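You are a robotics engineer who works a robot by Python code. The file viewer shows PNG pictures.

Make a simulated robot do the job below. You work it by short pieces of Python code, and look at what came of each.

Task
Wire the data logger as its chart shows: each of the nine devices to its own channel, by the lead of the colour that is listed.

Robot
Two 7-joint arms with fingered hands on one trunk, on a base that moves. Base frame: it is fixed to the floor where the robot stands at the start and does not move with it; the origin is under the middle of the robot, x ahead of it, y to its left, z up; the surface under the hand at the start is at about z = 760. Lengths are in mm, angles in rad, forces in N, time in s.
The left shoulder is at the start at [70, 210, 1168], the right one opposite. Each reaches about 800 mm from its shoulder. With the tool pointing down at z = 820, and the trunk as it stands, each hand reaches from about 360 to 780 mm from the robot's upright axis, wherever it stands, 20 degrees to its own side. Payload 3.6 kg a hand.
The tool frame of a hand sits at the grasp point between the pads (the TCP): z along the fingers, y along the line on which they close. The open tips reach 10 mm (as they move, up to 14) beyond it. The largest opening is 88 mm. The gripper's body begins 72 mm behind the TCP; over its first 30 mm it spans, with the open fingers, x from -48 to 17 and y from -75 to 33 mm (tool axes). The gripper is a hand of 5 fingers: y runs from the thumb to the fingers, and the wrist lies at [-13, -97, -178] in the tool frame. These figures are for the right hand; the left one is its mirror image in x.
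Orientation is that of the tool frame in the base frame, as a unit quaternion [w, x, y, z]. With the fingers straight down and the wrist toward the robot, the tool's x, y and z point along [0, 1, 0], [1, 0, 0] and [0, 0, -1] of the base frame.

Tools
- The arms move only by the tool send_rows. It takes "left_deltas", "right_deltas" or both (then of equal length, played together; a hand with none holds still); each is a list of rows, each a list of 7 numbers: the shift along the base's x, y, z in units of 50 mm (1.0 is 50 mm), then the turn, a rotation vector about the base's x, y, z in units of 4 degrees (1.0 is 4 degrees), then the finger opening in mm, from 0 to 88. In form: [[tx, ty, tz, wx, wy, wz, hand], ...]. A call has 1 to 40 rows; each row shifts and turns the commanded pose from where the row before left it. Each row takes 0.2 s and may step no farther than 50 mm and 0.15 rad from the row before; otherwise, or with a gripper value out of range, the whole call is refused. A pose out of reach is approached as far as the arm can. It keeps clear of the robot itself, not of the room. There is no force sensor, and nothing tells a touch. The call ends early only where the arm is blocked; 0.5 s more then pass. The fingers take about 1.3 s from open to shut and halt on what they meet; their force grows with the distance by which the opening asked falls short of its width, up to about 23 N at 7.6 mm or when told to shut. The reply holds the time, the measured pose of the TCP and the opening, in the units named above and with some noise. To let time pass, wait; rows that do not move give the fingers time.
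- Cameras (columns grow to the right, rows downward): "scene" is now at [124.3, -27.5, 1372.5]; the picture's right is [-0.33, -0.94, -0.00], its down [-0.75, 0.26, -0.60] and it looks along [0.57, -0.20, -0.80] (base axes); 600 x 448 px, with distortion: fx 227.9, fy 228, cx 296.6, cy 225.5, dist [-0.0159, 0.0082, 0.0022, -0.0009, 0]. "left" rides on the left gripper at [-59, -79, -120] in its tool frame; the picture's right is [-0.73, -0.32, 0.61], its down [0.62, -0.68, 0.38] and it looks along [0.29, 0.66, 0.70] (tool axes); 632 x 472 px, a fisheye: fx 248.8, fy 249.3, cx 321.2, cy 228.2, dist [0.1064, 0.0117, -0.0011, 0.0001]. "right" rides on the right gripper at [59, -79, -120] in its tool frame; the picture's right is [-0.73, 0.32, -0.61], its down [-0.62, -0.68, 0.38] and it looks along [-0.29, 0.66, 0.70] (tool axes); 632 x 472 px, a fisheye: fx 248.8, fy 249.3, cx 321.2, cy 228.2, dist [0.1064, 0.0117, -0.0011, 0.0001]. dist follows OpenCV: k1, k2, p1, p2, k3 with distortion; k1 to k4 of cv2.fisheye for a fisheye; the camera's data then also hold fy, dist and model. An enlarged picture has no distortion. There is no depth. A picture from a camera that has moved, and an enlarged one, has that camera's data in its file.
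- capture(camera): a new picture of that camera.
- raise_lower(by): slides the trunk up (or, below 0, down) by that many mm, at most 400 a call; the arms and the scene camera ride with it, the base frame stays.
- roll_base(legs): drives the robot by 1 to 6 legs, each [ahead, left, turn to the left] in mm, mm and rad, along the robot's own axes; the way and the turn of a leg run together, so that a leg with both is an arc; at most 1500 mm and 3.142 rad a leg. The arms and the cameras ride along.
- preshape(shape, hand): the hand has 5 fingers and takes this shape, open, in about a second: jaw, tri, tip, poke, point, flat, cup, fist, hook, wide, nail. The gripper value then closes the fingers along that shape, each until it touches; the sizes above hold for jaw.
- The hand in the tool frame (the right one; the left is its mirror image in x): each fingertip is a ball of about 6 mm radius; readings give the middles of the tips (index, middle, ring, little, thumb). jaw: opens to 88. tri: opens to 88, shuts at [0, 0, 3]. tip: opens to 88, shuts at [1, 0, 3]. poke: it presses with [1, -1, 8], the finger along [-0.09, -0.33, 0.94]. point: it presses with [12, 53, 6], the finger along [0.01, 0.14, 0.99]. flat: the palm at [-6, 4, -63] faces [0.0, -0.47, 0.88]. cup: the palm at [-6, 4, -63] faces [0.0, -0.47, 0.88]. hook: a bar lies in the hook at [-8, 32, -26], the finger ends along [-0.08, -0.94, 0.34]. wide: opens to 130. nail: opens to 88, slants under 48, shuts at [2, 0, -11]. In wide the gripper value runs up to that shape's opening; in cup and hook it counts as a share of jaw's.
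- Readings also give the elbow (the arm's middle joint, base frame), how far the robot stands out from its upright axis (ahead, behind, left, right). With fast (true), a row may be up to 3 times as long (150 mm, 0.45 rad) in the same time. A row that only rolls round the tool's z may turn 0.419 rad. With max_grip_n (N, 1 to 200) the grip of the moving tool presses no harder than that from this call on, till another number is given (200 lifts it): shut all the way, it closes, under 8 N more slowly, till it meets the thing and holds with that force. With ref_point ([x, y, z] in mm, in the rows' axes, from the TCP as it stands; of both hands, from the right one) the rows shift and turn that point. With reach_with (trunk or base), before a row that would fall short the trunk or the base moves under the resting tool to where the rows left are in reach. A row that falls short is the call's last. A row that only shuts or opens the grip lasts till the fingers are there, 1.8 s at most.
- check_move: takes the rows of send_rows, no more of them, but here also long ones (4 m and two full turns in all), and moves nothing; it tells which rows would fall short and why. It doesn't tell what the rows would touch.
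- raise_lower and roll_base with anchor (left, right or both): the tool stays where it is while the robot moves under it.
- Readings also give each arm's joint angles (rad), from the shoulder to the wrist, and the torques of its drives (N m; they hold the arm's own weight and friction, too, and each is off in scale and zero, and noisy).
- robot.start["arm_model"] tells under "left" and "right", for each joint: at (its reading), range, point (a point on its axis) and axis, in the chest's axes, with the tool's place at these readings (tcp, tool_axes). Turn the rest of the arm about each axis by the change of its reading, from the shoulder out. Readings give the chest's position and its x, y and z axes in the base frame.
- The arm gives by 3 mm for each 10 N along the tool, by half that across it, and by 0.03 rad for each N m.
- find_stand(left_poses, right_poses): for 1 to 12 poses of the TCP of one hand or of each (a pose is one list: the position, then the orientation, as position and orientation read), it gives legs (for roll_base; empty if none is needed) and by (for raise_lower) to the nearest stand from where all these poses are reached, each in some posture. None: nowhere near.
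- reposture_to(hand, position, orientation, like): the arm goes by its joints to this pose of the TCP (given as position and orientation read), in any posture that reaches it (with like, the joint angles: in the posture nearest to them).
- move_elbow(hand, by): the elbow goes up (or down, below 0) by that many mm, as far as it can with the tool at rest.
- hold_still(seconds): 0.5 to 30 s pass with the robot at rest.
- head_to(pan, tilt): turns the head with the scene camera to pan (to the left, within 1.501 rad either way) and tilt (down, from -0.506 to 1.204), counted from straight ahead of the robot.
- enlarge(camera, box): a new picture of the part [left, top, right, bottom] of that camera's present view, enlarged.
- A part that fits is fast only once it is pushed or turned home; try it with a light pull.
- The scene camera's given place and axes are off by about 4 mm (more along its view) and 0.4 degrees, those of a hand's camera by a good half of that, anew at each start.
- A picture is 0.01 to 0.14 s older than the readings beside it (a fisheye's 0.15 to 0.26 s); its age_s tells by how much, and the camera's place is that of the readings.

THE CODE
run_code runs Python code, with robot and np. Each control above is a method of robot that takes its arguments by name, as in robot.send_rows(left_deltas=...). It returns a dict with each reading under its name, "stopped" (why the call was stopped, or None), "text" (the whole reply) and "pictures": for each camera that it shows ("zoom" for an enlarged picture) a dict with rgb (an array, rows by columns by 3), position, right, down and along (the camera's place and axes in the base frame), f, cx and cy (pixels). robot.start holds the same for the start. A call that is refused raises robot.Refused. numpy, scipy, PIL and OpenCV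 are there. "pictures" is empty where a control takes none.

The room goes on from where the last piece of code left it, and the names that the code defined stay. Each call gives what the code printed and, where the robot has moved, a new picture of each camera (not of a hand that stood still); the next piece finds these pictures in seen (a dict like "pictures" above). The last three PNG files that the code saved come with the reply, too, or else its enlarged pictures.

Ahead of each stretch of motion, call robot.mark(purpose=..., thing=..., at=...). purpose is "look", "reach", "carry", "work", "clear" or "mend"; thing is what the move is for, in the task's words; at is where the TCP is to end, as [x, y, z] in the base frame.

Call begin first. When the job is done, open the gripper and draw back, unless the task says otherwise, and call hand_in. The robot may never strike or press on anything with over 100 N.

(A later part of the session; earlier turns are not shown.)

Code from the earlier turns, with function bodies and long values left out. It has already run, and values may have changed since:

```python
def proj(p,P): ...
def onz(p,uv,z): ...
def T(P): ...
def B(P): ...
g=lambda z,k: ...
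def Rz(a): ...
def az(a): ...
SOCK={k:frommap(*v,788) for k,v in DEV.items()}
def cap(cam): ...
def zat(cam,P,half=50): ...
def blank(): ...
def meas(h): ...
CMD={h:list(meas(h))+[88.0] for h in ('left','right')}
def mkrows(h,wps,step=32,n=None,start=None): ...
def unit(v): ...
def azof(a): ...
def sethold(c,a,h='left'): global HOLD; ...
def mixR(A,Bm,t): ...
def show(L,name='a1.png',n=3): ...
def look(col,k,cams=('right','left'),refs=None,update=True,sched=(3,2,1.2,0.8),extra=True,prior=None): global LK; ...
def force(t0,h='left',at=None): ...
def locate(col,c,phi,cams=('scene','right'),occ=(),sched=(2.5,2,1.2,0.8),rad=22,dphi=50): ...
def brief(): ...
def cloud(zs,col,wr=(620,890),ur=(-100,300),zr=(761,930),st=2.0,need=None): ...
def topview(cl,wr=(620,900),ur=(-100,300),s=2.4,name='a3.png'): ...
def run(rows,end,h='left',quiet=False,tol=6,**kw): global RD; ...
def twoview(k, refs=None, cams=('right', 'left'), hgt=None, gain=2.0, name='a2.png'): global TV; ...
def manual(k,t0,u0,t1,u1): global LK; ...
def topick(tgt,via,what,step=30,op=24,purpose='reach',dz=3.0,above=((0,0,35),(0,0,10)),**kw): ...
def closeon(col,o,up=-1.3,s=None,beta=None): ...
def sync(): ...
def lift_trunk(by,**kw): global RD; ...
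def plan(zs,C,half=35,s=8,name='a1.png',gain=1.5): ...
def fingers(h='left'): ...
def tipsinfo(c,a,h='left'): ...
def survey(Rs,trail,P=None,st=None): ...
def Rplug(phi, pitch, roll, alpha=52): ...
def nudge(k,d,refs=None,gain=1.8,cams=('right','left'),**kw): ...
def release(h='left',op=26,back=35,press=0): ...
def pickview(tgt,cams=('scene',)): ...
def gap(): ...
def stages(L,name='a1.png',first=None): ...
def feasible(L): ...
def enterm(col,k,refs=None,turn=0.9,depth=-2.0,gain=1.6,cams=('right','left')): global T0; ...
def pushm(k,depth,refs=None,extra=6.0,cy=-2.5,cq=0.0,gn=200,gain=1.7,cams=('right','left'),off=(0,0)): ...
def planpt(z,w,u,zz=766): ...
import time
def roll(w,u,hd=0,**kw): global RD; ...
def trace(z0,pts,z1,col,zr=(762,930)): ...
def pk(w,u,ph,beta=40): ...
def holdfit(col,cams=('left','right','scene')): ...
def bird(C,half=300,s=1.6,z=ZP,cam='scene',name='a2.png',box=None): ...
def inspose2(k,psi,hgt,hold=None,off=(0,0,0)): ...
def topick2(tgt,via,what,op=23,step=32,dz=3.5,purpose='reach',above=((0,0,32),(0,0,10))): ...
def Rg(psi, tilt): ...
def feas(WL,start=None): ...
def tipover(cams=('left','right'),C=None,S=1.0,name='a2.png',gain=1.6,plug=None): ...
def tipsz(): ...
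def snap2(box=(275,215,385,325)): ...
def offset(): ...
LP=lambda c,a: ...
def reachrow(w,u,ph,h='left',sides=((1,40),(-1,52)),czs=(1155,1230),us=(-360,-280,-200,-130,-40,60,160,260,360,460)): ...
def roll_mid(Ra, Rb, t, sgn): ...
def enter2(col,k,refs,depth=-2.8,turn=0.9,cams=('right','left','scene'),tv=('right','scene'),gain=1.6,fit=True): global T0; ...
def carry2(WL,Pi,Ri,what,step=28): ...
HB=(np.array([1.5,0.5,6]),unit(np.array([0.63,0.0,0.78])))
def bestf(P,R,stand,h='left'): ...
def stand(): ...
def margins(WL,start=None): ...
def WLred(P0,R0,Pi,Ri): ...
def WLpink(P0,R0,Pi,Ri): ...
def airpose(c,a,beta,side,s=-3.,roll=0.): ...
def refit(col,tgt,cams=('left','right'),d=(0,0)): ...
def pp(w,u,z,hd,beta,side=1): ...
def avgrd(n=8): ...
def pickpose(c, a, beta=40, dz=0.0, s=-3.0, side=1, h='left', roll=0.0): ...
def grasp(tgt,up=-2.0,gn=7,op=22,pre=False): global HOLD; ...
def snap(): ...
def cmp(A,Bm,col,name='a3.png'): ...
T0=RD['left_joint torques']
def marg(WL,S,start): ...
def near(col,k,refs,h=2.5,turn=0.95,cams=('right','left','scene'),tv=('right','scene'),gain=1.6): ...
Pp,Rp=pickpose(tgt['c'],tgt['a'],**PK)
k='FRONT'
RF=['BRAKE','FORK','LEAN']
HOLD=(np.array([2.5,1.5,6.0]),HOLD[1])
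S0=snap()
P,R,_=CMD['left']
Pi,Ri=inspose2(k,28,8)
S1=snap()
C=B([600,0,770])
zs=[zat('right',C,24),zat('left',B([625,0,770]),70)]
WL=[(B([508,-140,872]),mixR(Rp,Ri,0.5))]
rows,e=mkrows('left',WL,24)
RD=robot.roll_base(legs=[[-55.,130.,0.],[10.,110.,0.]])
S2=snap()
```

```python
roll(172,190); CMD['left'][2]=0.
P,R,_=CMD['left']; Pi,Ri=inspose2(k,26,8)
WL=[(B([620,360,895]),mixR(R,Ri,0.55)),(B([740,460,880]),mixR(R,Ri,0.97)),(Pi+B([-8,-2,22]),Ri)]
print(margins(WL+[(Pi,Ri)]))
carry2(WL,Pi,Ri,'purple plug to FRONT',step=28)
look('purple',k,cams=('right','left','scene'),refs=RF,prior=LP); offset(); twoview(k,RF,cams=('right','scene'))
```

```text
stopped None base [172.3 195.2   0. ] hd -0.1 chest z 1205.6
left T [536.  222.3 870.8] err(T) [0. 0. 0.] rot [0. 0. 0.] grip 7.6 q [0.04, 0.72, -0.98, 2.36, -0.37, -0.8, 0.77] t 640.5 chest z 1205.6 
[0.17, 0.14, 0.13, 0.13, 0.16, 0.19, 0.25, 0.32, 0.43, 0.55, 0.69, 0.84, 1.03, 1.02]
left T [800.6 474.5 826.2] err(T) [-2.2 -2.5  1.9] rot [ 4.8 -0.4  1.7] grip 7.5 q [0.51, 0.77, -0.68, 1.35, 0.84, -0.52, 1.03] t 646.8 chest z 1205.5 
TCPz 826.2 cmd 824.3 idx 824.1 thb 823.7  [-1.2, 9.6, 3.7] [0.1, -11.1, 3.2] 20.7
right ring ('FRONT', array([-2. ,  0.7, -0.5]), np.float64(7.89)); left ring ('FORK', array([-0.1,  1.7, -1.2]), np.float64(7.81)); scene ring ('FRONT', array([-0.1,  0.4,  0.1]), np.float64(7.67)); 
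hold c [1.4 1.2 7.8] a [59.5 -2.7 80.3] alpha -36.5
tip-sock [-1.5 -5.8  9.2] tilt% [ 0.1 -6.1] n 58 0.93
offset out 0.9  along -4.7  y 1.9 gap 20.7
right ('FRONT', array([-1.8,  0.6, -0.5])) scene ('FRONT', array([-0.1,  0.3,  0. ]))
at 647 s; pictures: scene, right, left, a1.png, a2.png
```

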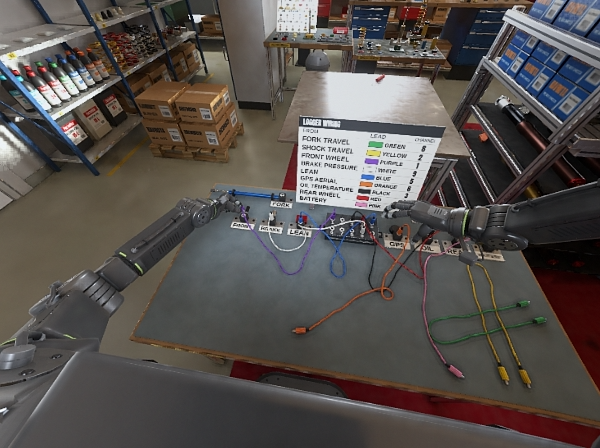

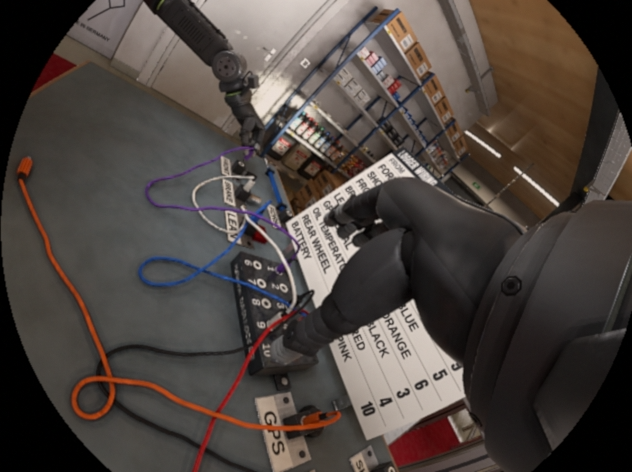

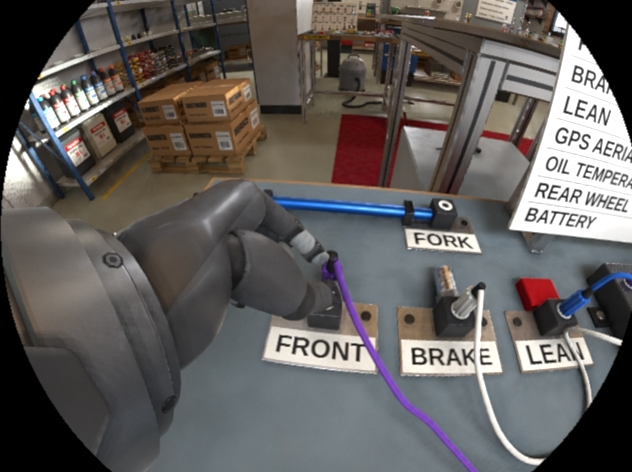

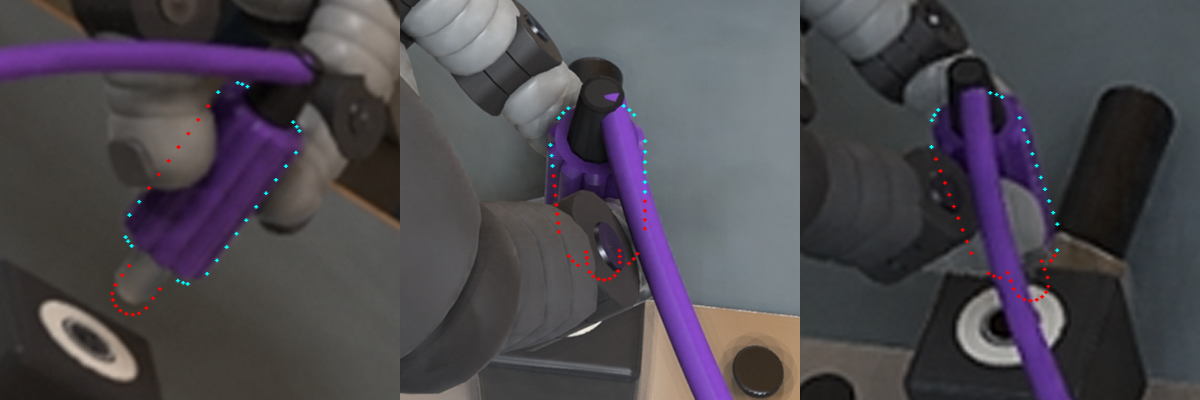

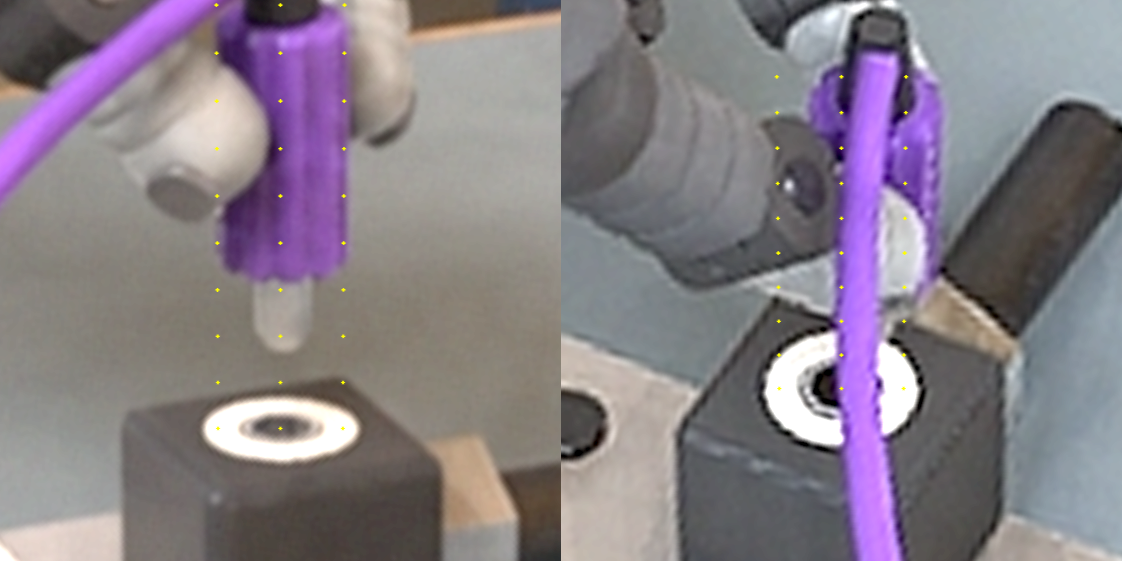

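```python
def setlk(k,tip,tilt=(0,0)):
    global LK
    a=unit(B([tilt[0]/100,tilt[1]/100,-1.])); X=SOCK[k]+B(tip); LK=dict(tip=X,a=a,c=X-23*a); sethold(LK['c'],a)
setlk(k,(-1.6,-4.9,9.7),(0,-2.5))
enter2('purple',k,RF,depth=-4.5,turn=0.9,fit=False); print(gap())
```

```text
hold c [1.2 1.2 7.4] a [62.2 -1.2 78.3] alpha -38.5
left T [803.1 477.4 811.8] err(T) [-1.3 -3.9  1.6] rot [ 1.2 -2.6  0.8] grip 7.4 q [0.52, 0.75, -0.69, 1.3, 0.83, -0.49, 1.0] t 648.9 chest z 1204.5 
[ 1.9 -0.5 -3.5] TCPz 811.8 cmd 810.2 idx 809.7 thb 809.9  [-1.2, 9.3, 3.8] [-0.4, -10.6, 2.6]
right ('FRONT', array([-1.8,  0.5, -0.6])) scene ('FRONT', array([-0. ,  0.3,  0.1])) 
19.9
at 649 s; pictures: scene, left, a2.png
```

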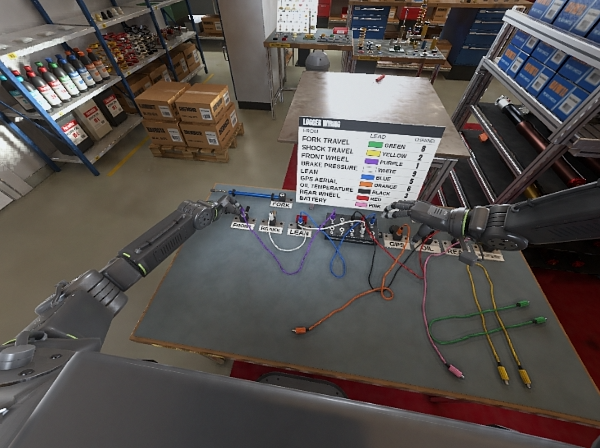

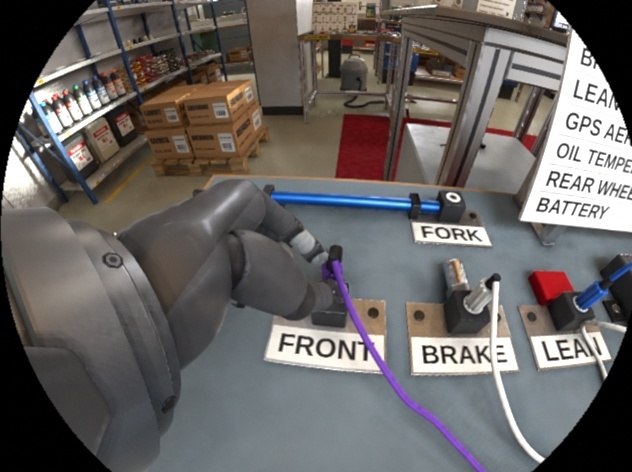

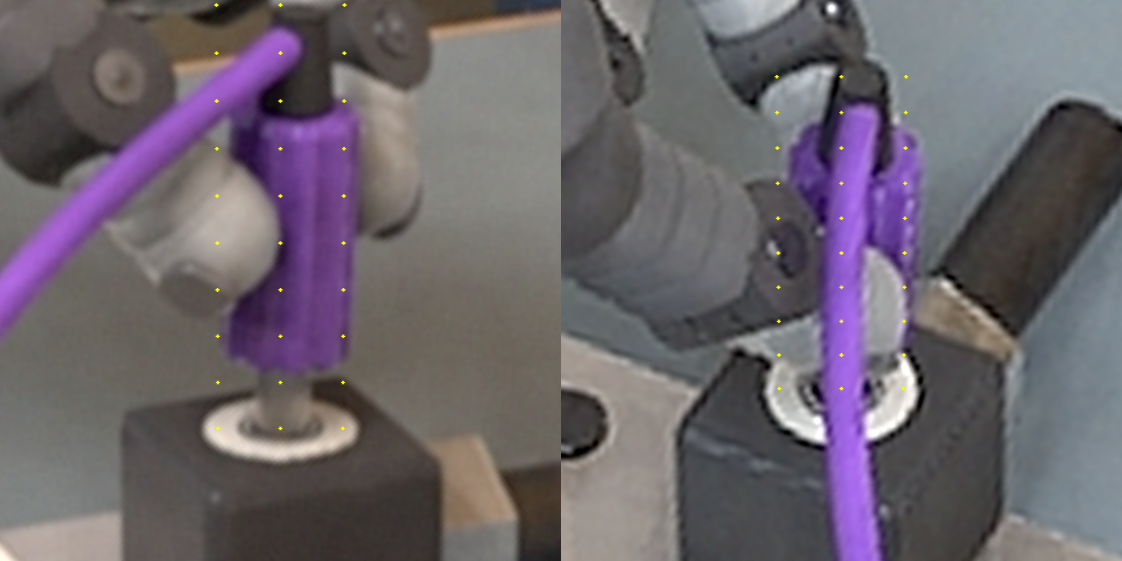

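```python
def pushm(k,depth,refs=None,extra=6.0,cy=-2.5,cq=0.0,gn=200,gain=1.7,cams=('right','left'),off=(0,0)):
    P,R=meas('left'); y=az(azof(R[:,1])); qd=az(azof(R[:,2])); lat=cy*y+cq*qd; o=B([off[0],off[1],0]); dz=-(9.6-depth+extra); P0=CMD['left'][0]
    rows,end=mkrows('left',[(P0+o+0.1*lat+[0,0,0.2*dz],None),(P0+o+0.9*lat+[0,0,0.6*dz],None),(P0+o+lat+[0,0,dz],None)],3.5,n=7); run(rows,end,tol=12,max_grip_n=gn)
    print('F',force(T0)[0],RD['left_fingertips'][0],RD['left_fingertips'][4]); time.sleep(0.3); twoview(k,refs=refs,gain=gain,cams=cams)
pushm(k,2.5,refs=RF,extra=7.0,cy=-1.2,gn=15,cams=('right','scene'),off=(-0.9,0.7))
```

```text
left T [800.6 478.  803.2] err(T) [-1.8 -3.5  7.1] rot [ -0.6 -10.8   3.5] grip 7.0 q [0.51, 0.74, -0.7, 1.26, 0.84, -0.46, 0.98] t 650.6 chest z 1206.2 
F [  0.8  -1.2 -12.7] [-1.2, 9.3, 3.8] [-1.5, -9.2, 2.1]
right ('FORK', array([-0.7,  0.4, -0.3])) scene ('FORK', array([-0.1,  0.3, -0. ]))
at 651 s; pictures: scene, left, a2.png
```

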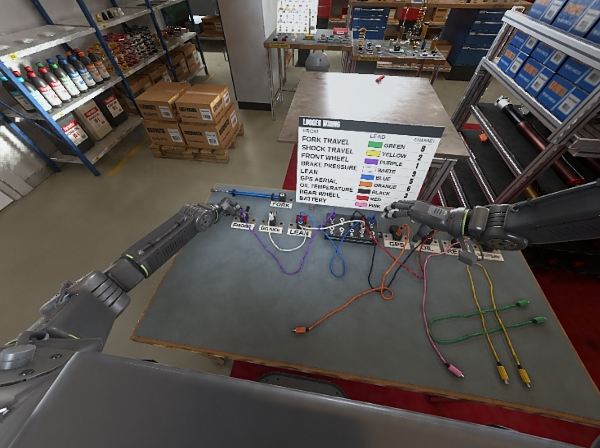

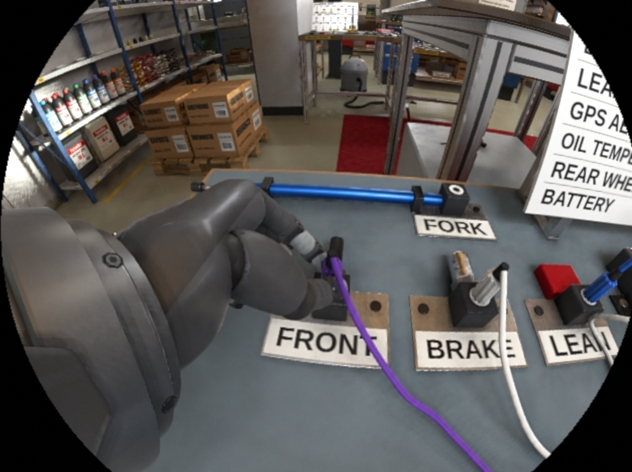

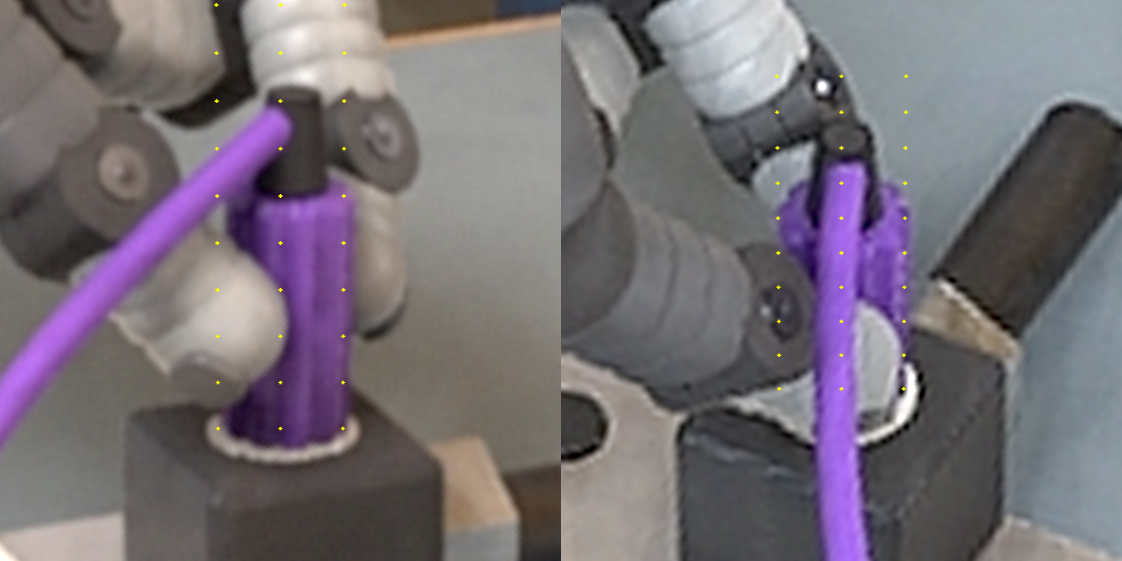

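```python
cap('scene'); cap('right'); cap('left'); C=B([790,170,820])
zsc=zat('scene',C,60); zr=zat('right',C,75)
show([g(zsc,1.4),g(zr,1.5)],'a1.png')
cl={col:cloud([zsc,zr],col,wr=(680,880),ur=(0,330),zr=(765,900),st=2) for col in ('purple','blue','white','red')}
topview(cl,wr=(660,900),ur=(-20,340),s=3.2)
tgt=locate('orange',B([449,218,0]),88-13.9,cams=('scene',))
import os; os.rename('a1.png','a2.png'); show([g(zsc,1.4),g(zr,1.5)],'a1.png')
```

```text
orange [452.2 215.4 765.9] phi(table) 102.8 32 1.0
at 651 s; pictures: a3.png, a2.png, a1.png
```

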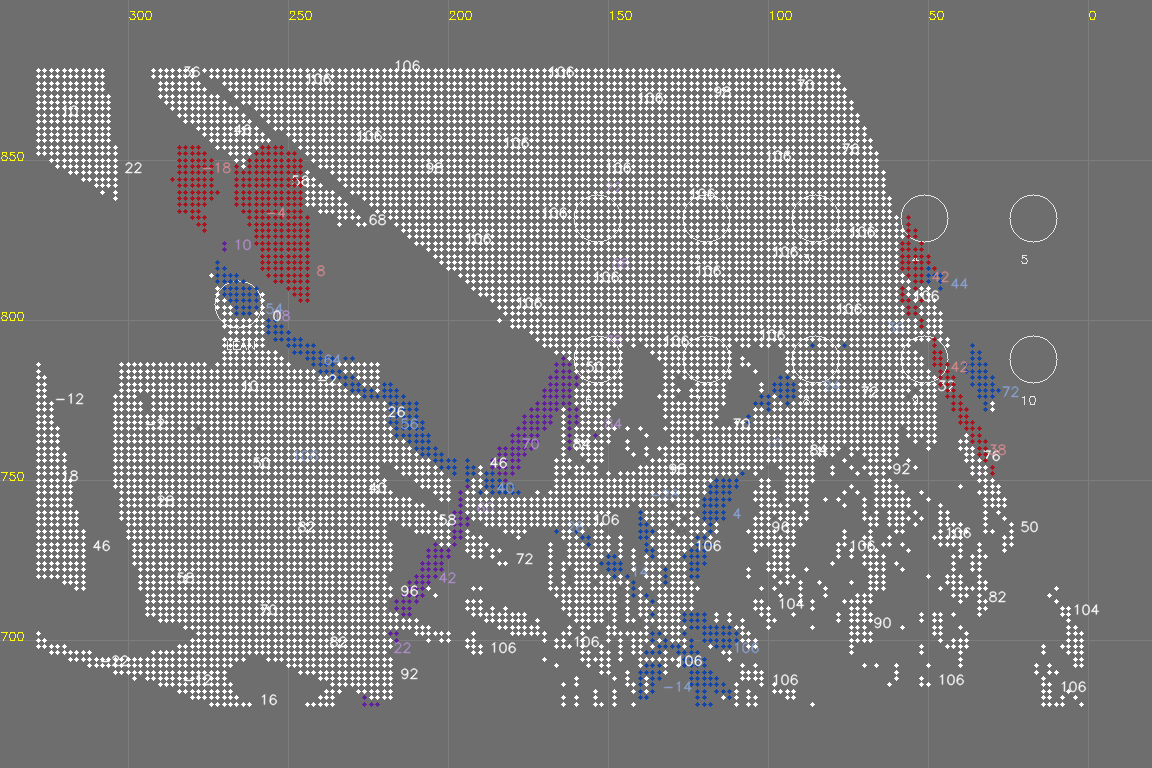

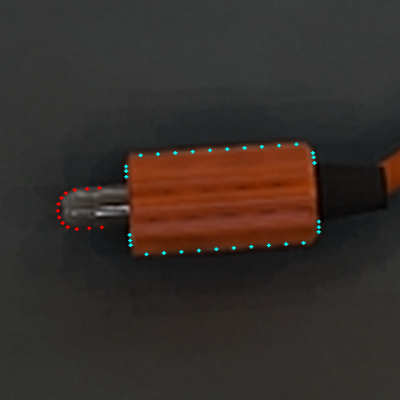

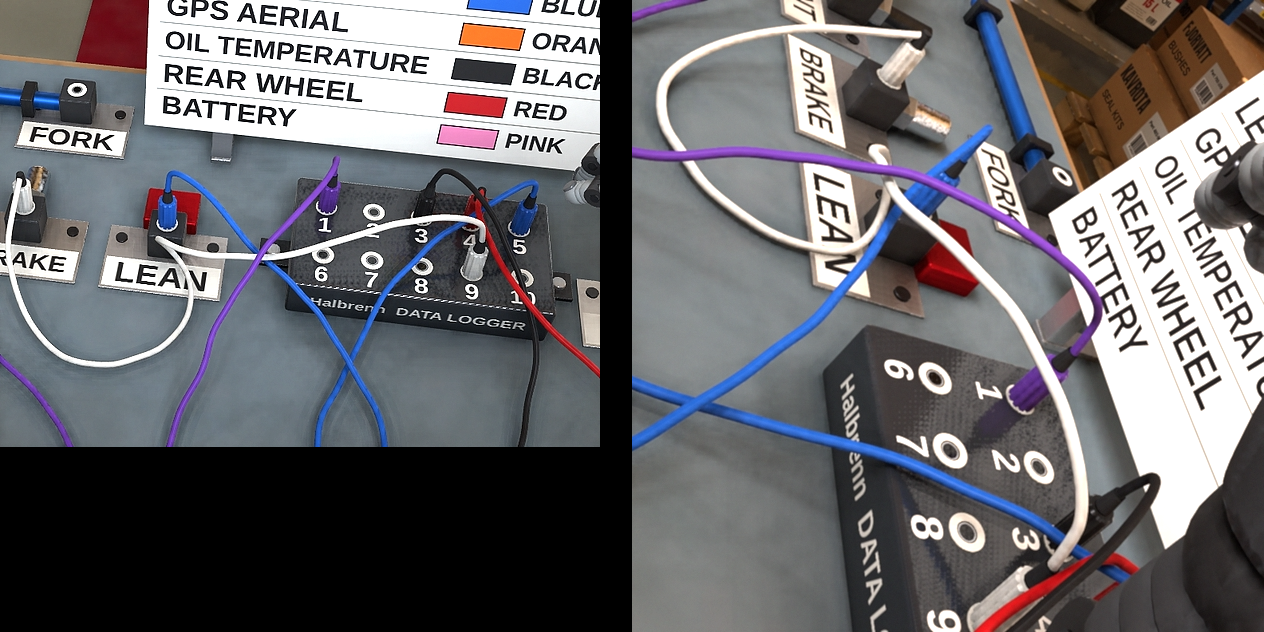

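```python
def dens(pts,st=6):
    p=np.array(pts,float); s=np.r_[0,np.cumsum(np.linalg.norm(np.diff(p,axis=0),axis=1))]; t=np.linspace(0,s[-1],max(2,int(s[-1]/st))); return np.c_[np.interp(t,s,p[:,0]),np.interp(t,s,p[:,1])]
def polytri(z0,p0,z1,p1,dx=0,zr=(761,900)):
    Q=dens(np.array(p1,float)-[dx,0],1); out=[]; zz=np.arange(*zr,0.5)
    for uv in p0:
        X=np.array([onz(z0,uv,h) for h in zz]); q=proj(z1,X); d=np.linalg.norm(q[:,None]-Q[None],axis=2).min(1); i=d.argmin()
        if d[i]<4: out.append(T(X[i]))
    return np.array(out)
CB={}
CB['white']=polytri(zsc,[(470,218),(440,217),(400,221),(360,234),(320,247),(290,255),(250,257),(205,255),(175,247)],zr,[(1057,570),(1078,540),(1082,490),(1072,420),(1045,360),(1020,310),(970,265),(910,215),(888,180),(878,152)],632)
CB['blue5']=polytri(zsc,[(460,222),(440,236),(420,252),(400,272),(385,290),(370,320),(355,350)],zr,[(1130,580),(1060,540),(980,495),(900,460),(820,437),(720,412),(635,385)],632)
CB['purple']=polytri(zsc,[(335,168),(325,185),(310,201),(295,217),(262,255),(232,300),(210,340),(190,385)],zr,[(1085,345),(1098,305),(1080,270),(1010,220),(930,178),(850,160),(740,153),(640,155)],632)
CB['blueL']=polytri(zsc,[(195,188),(225,222),(260,255),(300,290),(330,325),(355,365)],zr,[(985,130),(940,170),(900,210),(860,265),(820,315),(760,358),(700,398)],632)
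for n,X in CB.items(): print(n,(X-[0,0,793.5]).round().astype(int).tolist())
```

```text
white [[785, 65, 60], [824, 74, 11], [759, 113, 78], [751, 136, 72], [744, 160, 62], [739, 178, 56], [737, 203, 52], [762, 254, 22]]
blue5 [[806, 64, 29], [798, 76, 22], [788, 89, 15], [774, 101, 8], [762, 110, 2], [740, 118, -5], [720, 126, -12]]
purple [[801, 155, 74], [785, 160, 75], [772, 169, 74], [760, 177, 70], [737, 195, 56], [714, 211, 35], [695, 222, 16]]
blueL [[789, 245, 54], [771, 222, 44], [753, 196, 35], [737, 168, 24], [720, 146, 12], [700, 127, 0]]
at 651 s; pictures: none, as the robot has not moved
```

```python
PK=dict(beta=50,side=-1,s=-3.5,roll=0.)
Pp,Rp=pickpose(tgt['c'],tgt['a'],**PK)
for S in ((150,-110),(150,-150),(170,-150),(150,-190)):
    S=(S[0],S[1],0,1206); print(S,round(bestf(Pp,Rp,S)[0],2),round(bestf(Pp+B([45,0,70]),Rp,S)[0],2),[(p,round(bestf(*inspose2(6,p,0,hold=HB),S)[0],2)) for p in (0,15,30,45)])
s0=stand(); SN=(152,-135); dB=B([SN[0]-s0[0],SN[1]-s0[1],0]); Pe=Pp+B([45,-5,75])-dB
P,R=meas('left'); Pb=P-40*R[:,2]
WL=[(Pb,R,22.),(B([735,520,885]),mixR(R,Rp,0.15),22.),(Pe+B([70,0,30]),mixR(R,Rp,0.8),22.),(Pe,Rp,22.)]
print(feas(WL),margins(WL))
```

```text
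(150, -110, 0, 1206) 0.16 0.03 [(0, 0.61), (15, 0.88), (30, 1.02), (45, 0.72)]
(150, -150, 0, 1206) 0.27 0.1 [(0, 0.47), (15, 0.79), (30, 0.98), (45, 0.81)]
(170, -150, 0, 1206) 0.25 0.14 [(0, 0.64), (15, 0.91), (30, 1.08), (45, 0.77)]
(150, -190, 0, 1206) 0.36 0.18 [(0, 0.23), (15, 0.66), (30, 0.9), (45, 0.9)]
(False, 'left hand would fall short: row 11, 12, 13, 14 (row 11: joint 3, 6 at its end (1 is at the shoulder); short by 16.0 mm and 0.087 rad; another posture ') [0.93, 1.07, 0.94, 0.77, 0.67, 0.57, 0.47, 0.33, 0.21, 0.09, 0.0, -0.03, 0.03, 0.05]
at 651 s; pictures: scene
```

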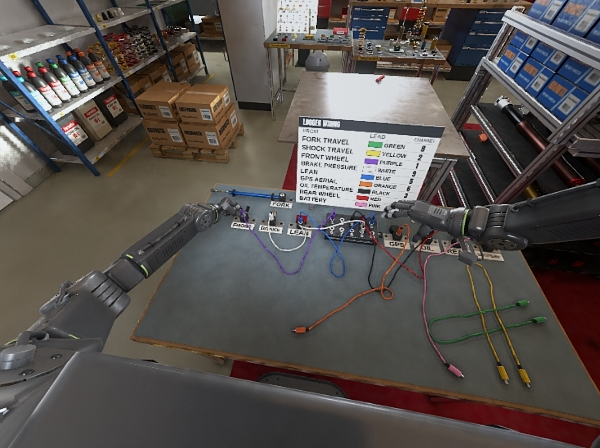

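```python
for beta in (42,50):
  PK=dict(beta=beta,side=-1,s=-3.5,roll=0.); Pp,Rp=pickpose(tgt['c'],tgt['a'],**PK)
  for SN in ((150,-175),(148,-205)):
    dB=B([SN[0]-s0[0],SN[1]-s0[1],0]); Pe=Pp+B([50,10,65])-dB
    WL=[(Pb,R,22.),(B([735,525,880]),mixR(R,Rp,0.15),22.),(Pe+B([70,-10,25]),Rz(-15)@mixR(R,Rp,0.7),22.),(Pe,Rz(-8)@Rp,22.)]
    print(beta,SN,feas(WL+[(Pp+B([0,0,20])-dB,Rp,22.),(Pp-dB,Rp,22.)])[0],margins(WL+[(Pp-dB,Rp)]))
```

```text
42 (150, -175) True [0.93, 1.09, 0.9, 0.75, 0.66, 0.58, 0.51, 0.44, 0.37, 0.27, 0.14, 0.24, 0.28, 0.34]
42 (148, -205) True [0.93, 1.09, 0.9, 0.75, 0.67, 0.61, 0.55, 0.49, 0.43, 0.36, 0.18, 0.25, 0.31, 0.4]
50 (150, -175) True [0.93, 1.1, 0.87, 0.73, 0.64, 0.56, 0.48, 0.42, 0.33, 0.16, 0.19, 0.26, 0.32, 0.33]
50 (148, -205) True [0.93, 1.1, 0.87, 0.73, 0.65, 0.58, 0.52, 0.47, 0.41, 0.26, 0.21, 0.28, 0.33, 0.38]
at 651 s; pictures: scene
```

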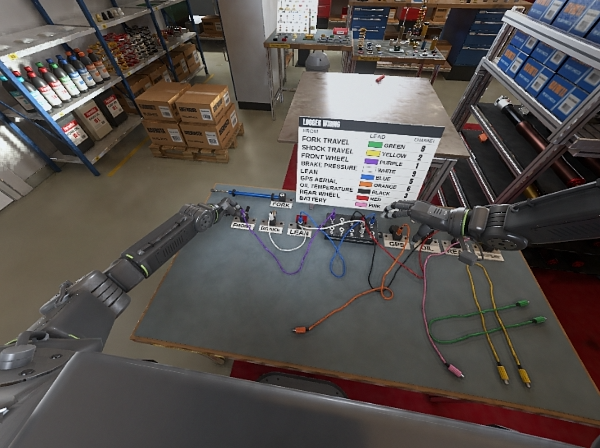

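```python
PK=dict(beta=52,side=-1,s=-3.5,roll=0.); Pp,Rp=pickpose(tgt['c'],tgt['a'],**PK); SN=(150,-180)
dB=B([SN[0]-s0[0],SN[1]-s0[1],0]); Pe=Pp+B([50,10,65])-dB
WL=[(Pb,R,22.),(B([735,525,880]),mixR(R,Rp,0.15),22.),(Pe+B([70,-10,25]),Rz(-15)@mixR(R,Rp,0.7),22.),(Pe,Rz(-8)@Rp,22.)]
assert feas(WL+[(Pp-dB,Rp,22.)])[0]
release(op=21,back=40,press=2)
robot.mark(purpose='reach',thing='orange plug',at=[float(x) for x in Pp])
rows,e=mkrows('left',WL,36); run(rows,e)
cap('right'); cap('scene'); show([g(zat('right',SOCK['FRONT']+[0,0,20],22),1.5),g(zat('scene',SOCK['FRONT']+[0,0,20],25),1.5)],'a3.png')
roll(*SN); CMD['left'][2]=22.
topick2(tgt,[],'orange plug',op=22,step=24,above=((8,1,24),(0,0,10)))
time.sleep(0.4); pickview(tgt,cams=('scene',))
```

```text
F [  1.9  -1.4 -15.6]
left T [524.2 590.9 833.4] err(T) [-0.7 -4.3  1. ] rot [1.5 2.8 1.1] grip 20.4 q [-0.41, 0.51, -0.11, 2.21, -0.6, -1.37, 0.19] t 657.5 chest z 1205.5 
stopped None base [ 152.  -187.1    0. ] hd 0.0 chest z 1205.6
left T [501.4 216.6 833.3] err(T) [0. 0. 0.] rot [0. 0. 0.] grip 20.4 q [-0.41, 0.51, -0.11, 2.2, -0.6, -1.37, 0.19] t 660.4 chest z 1205.6 
left T [453.6 210.4 772.3] err(T) [0.6 0.7 1.4] rot [ 0.1  0.4 -1.2] grip 20.4 q [-0.52, 0.23, -0.04, 2.06, -0.86, -1.2, 0.27] t 662.8 chest z 1205.9 
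index along -3.0 across -17.5 up 4.9; thumb along -2.8 across 17.8 up 4.6
at 663 s; pictures: scene, right, left, a3.png, a1.png
```

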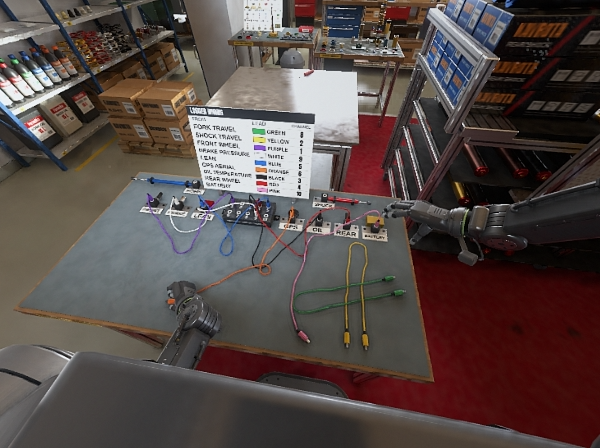

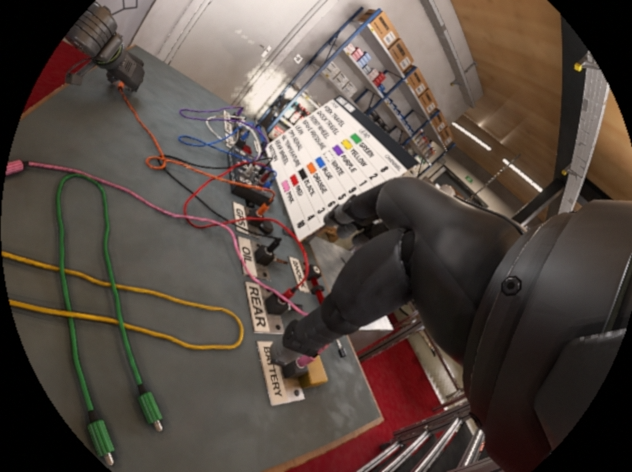

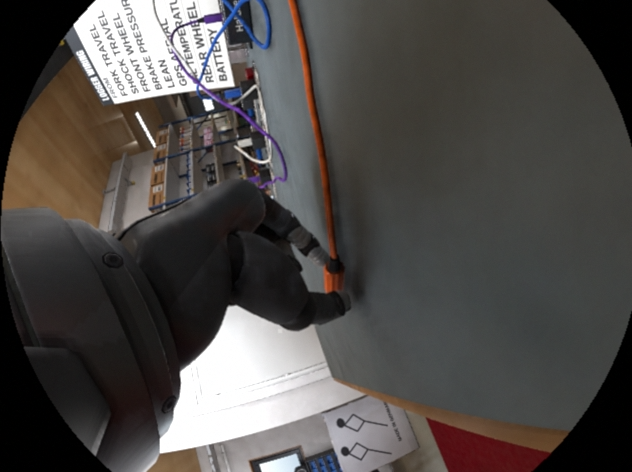

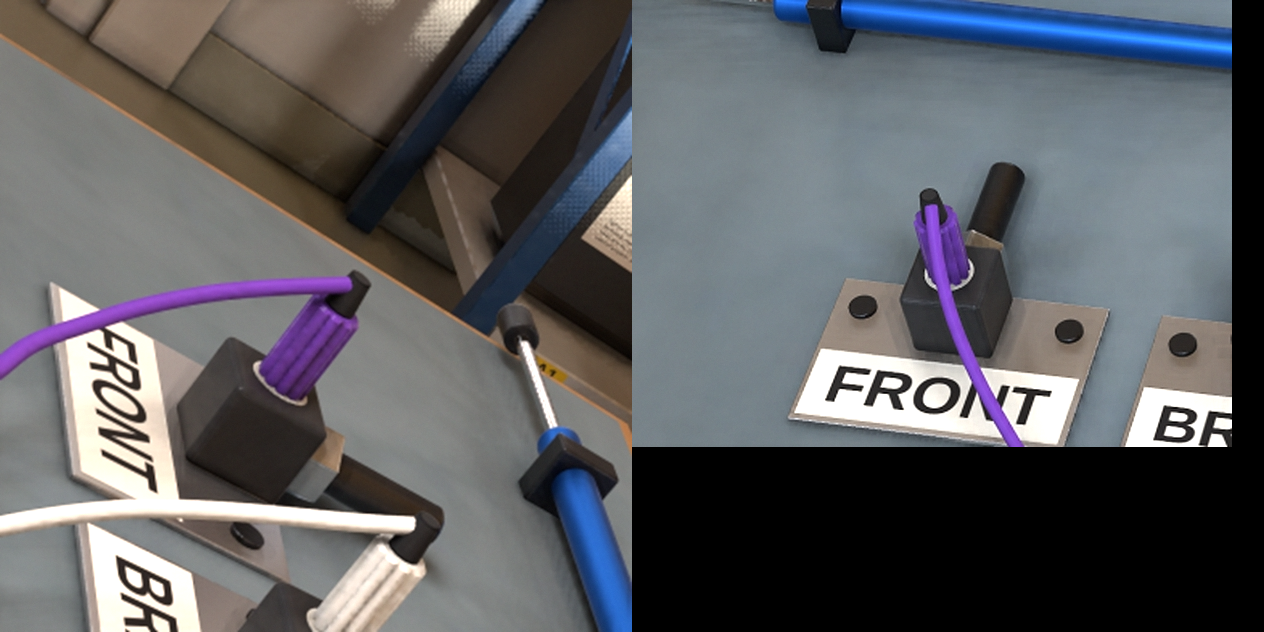

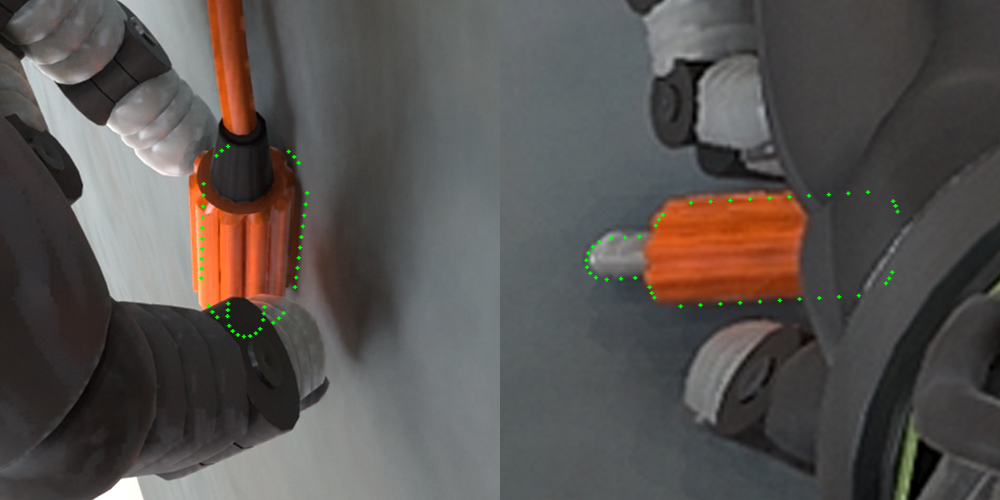

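```python
grasp(tgt,up=-2.0,gn=7); time.sleep(0.3); tipover(cams=('left','scene'))
k=6; RF=[7,2,8]
HOLD=(np.array([2.3,1.5,6.2]),HOLD[1])
P,R,_=CMD['left']; Pi,Ri=inspose2(k,22,9)
for t1,t2 in ((-15,-20),(-25,-30)):
    WL=[(P+B([6,0,24]),R),(B([545,205,835]),Rz(t1)@mixR(R,Ri,0.25)),(B([660,150,910]),Rz(t2)@mixR(R,Ri,0.7)),(Pi+B([-25,-28,85]),Rz(t2/5)@Ri),(Pi+B([3,-26,55]),Ri),(Pi+B([2,-22,8]),Ri)]
    print(feas(WL+[(Pi,Ri)]),margins(WL+[(Pi,Ri)]))
    if feas(WL+[(Pi,Ri)])[0]: break
```

```text
down TCPz 768.4 cmd 765.4 idx 766.9 thb 768.6  [0.1, 17.2, 2.7] [1.6, -16.8, 1.6] [-0.6 -3.2 -4.4]
firm TCPz 768.7 cmd 765.4 idx 765.8 thb 767.8  [-0.3, 13.7, 4.5] [1.3, -10.2, 3.1] [-3.1 -1.4 -6.8] 23.9
(True, 'every row is in reach') [0.35, 0.31, 0.27, 0.21, 0.34, 0.39, 0.47, 0.57, 0.69, 0.79, 0.91, 1.01, 0.99, 0.85]
at 665 s; pictures: scene, left, a2.png
```

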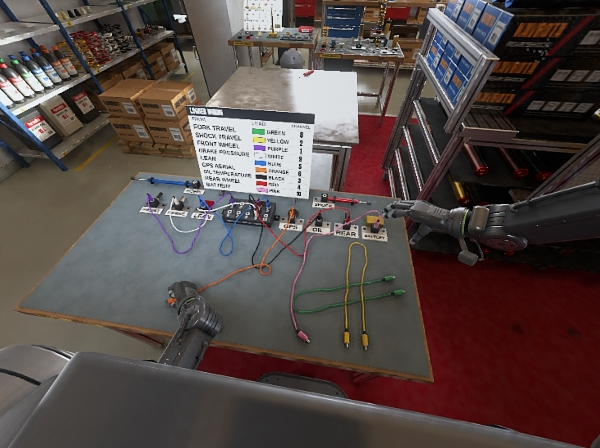

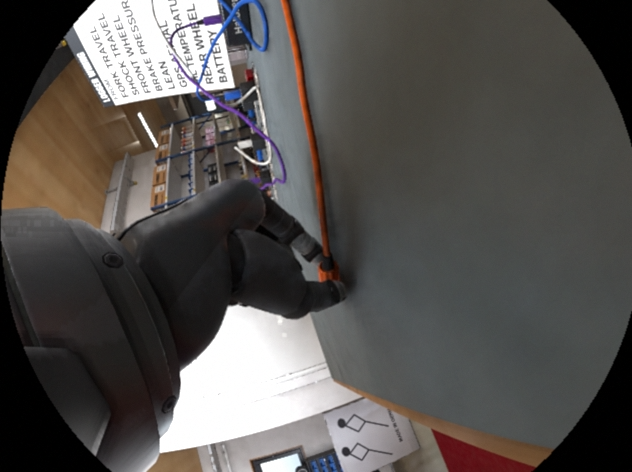

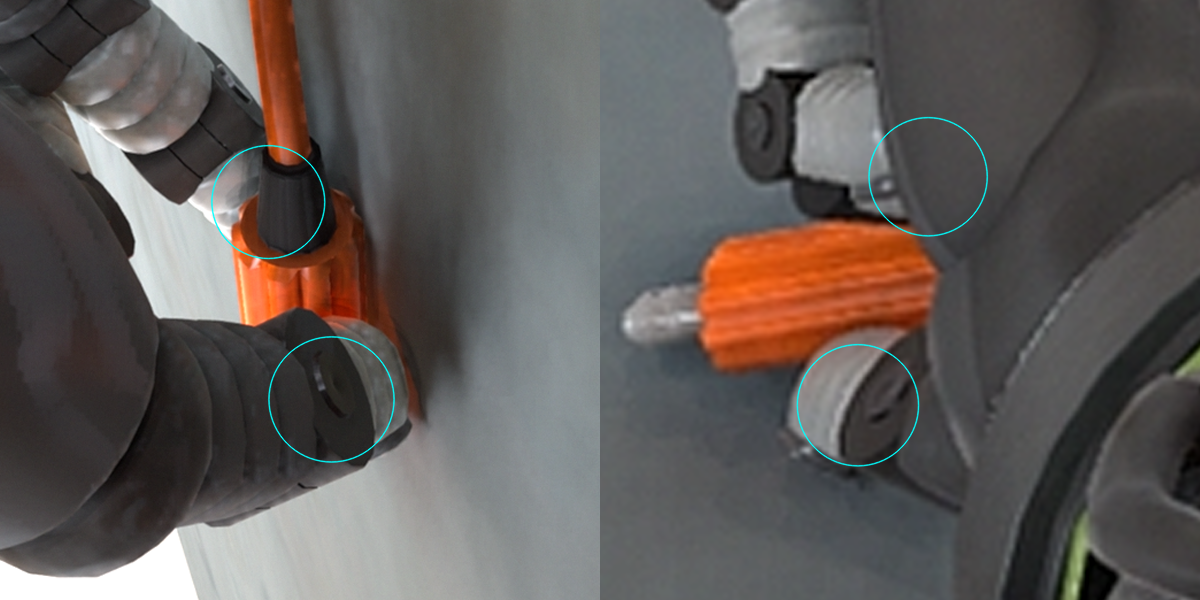

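```python
carry2(WL,Pi,Ri,'orange plug to channel 6',step=26)
look('orange',k,cams=('right','left','scene'),refs=RF,prior=LP); offset(); twoview(k,RF,cams=('right','scene','left'))
```

```text
left T [783.6 154.4 833.2] err(T) [-2.  -0.3  1.4] rot [ 3.2 -1.5 -3. ] grip 2.0 q [0.44, 0.49, -0.04, 1.18, 0.94, -0.86, 0.29] t 672.4 chest z 1205.6 
TCPz 833.2 cmd 831.8 idx 829.4 thb 829.8  [-0.4, 10.9, 5.2] [0.2, -10.8, 4.1] 21.7
right ring (6, array([-0.3, -0.3, -1.1]), np.float64(7.83)); left ring (7, array([1.4, 1.1, 0.5]), np.float64(7.66)); scene ring (7, array([-0.1, -0.3, -0.2]), np.float64(7.65)); 
hold c [2.6 3.  8.9] a [ 61.6 -12.1  77.9] alpha -38.3
tip-sock [-2.7 -1.9  8.3] tilt% [-11.4  -3.6] n 49 0.86
offset out 0.3  along -4.6  y 3.1 gap 21.7
right (6, array([-0.2, -0.4, -1.1])) scene (7, array([-0. , -0.4, -0.2])) left (7, array([1.4, 1.1, 0.5]))
at 672 s; pictures: scene, left, a1.png, a2.png
```

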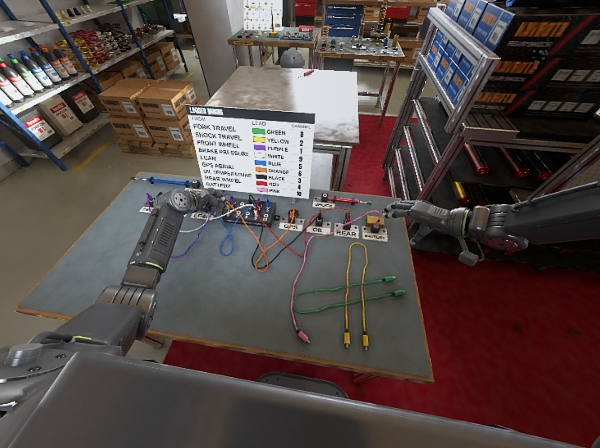

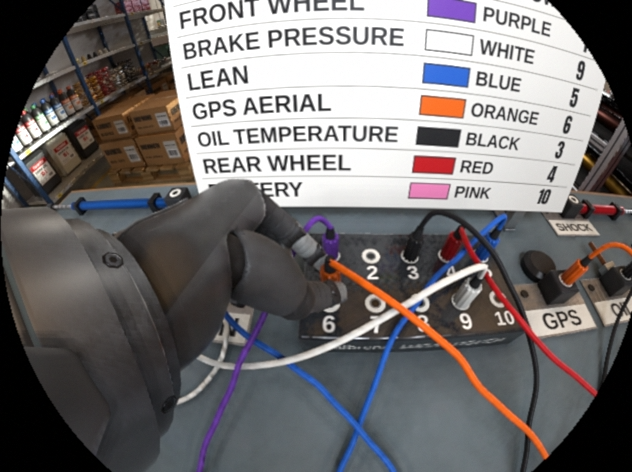

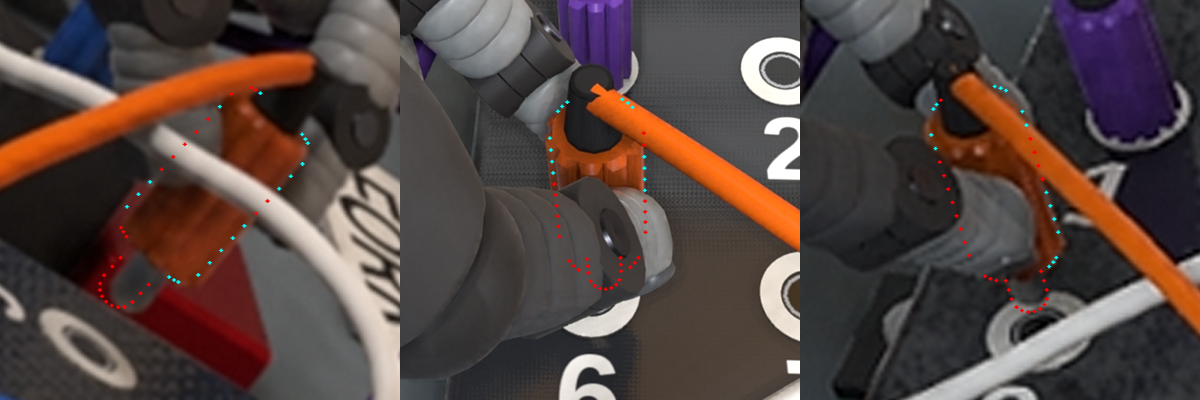

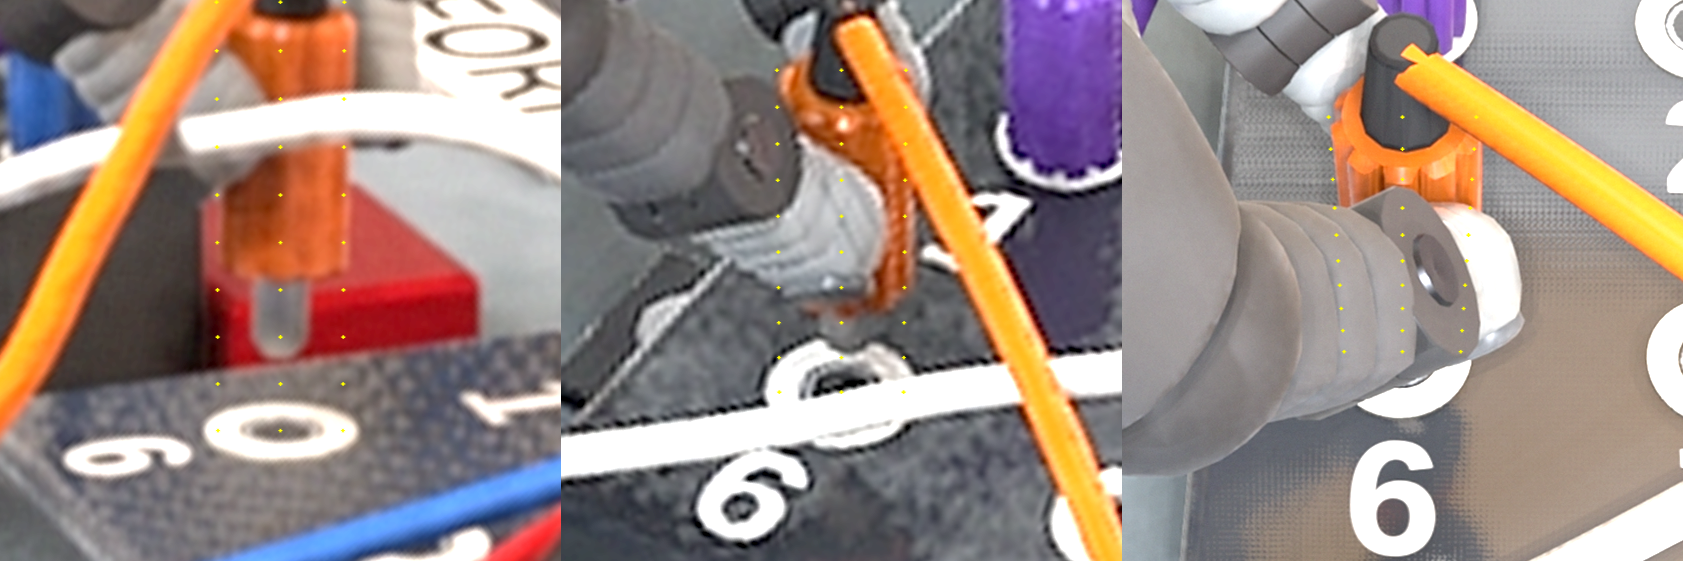

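```python
manual(k,(280,337),(294,15),(286,328),(282,85)); offset()
enter2('orange',k,RF,depth=-4.5,turn=0.9,fit=False); print(gap())
```

```text
hold c [3.4 4.3 8.7] a [58.7 -8.8 80.5] alpha -36.1
tip-sock [-0.7 -1.2  7.8] tilt% [-6.8 -5.9] [0.1, 0.1]
offset out -0.6  along -5.0  y 4.4 gap 21.7
left T [783.3 154.9 820.5] err(T) [-1.   0.7  1.2] rot [ 1.2 -1.7 -3.9] grip 2.6 q [0.39, 0.48, -0.04, 1.19, 0.92, -0.76, 0.24] t 676.1 chest z 1205.6 
[ 1.8 -0.8 -3.3] TCPz 820.5 cmd 819.3 idx 819.0 thb 816.2  [-1.1, 8.7, 3.6] [0.2, -10.8, 4.1]
right (6, array([-0.3, -0.3, -0.9])) scene (7, array([ 0. , -0.3, -0.2])) 
19.5
at 676 s; pictures: scene, left, a2.png
```

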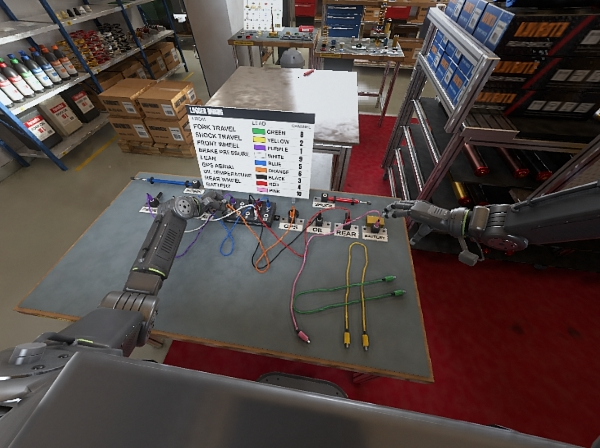

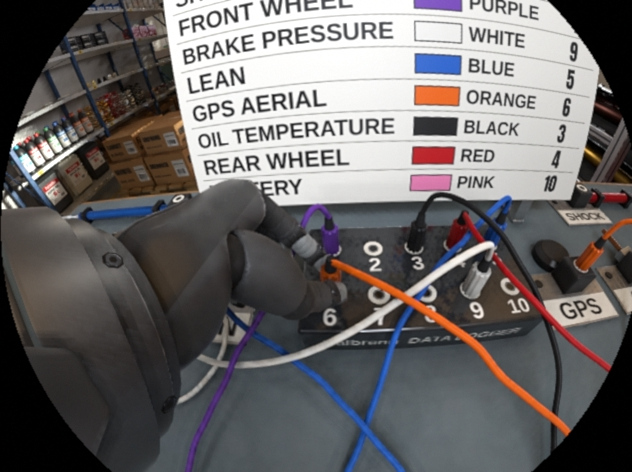

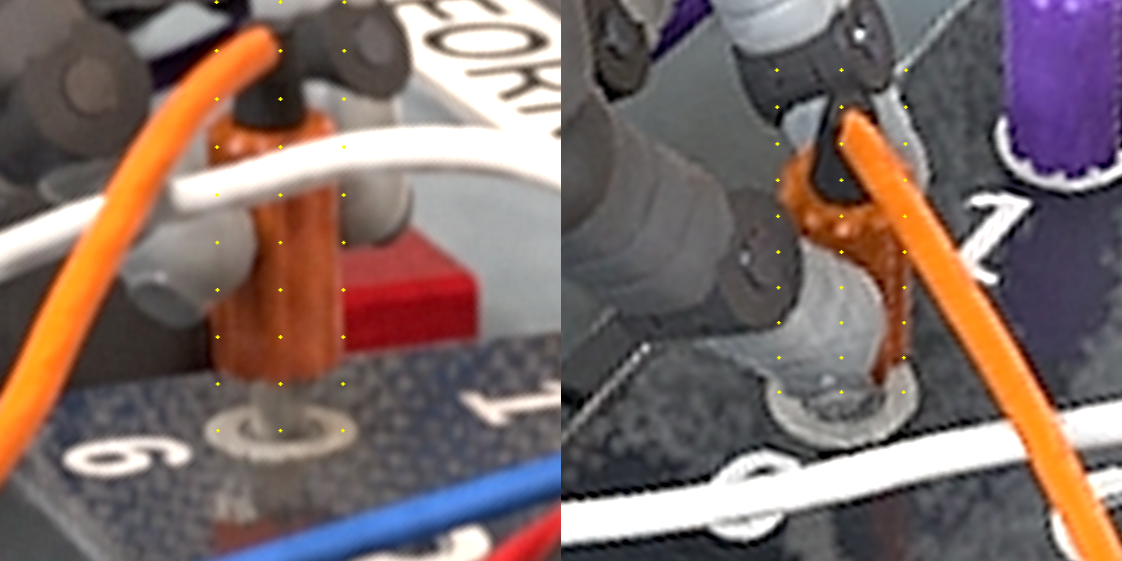

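```python
pushm(k,3.0,refs=RF,extra=7.0,cy=-1.0,gn=15,cams=('right','scene'),off=(0.9,0.8))
```

```text
left T [784.7 156.4 811. ] err(T) [0.4 1.8 5.3] rot [ 3.2 -7.8 -0.4] grip 2.0 q [0.4, 0.47, -0.04, 1.14, 0.95, -0.73, 0.19] t 677.8 chest z 1205.9 
F [ -0.4  -2.2 -12.1] [-1.1, 8.7, 3.6] [-2.3, -10.5, 3.7]
right (2, array([-0.2, -0.2, -0.7])) scene (7, array([-0.1, -0.3, -0.2]))
at 678 s; pictures: scene, left, a2.png
```

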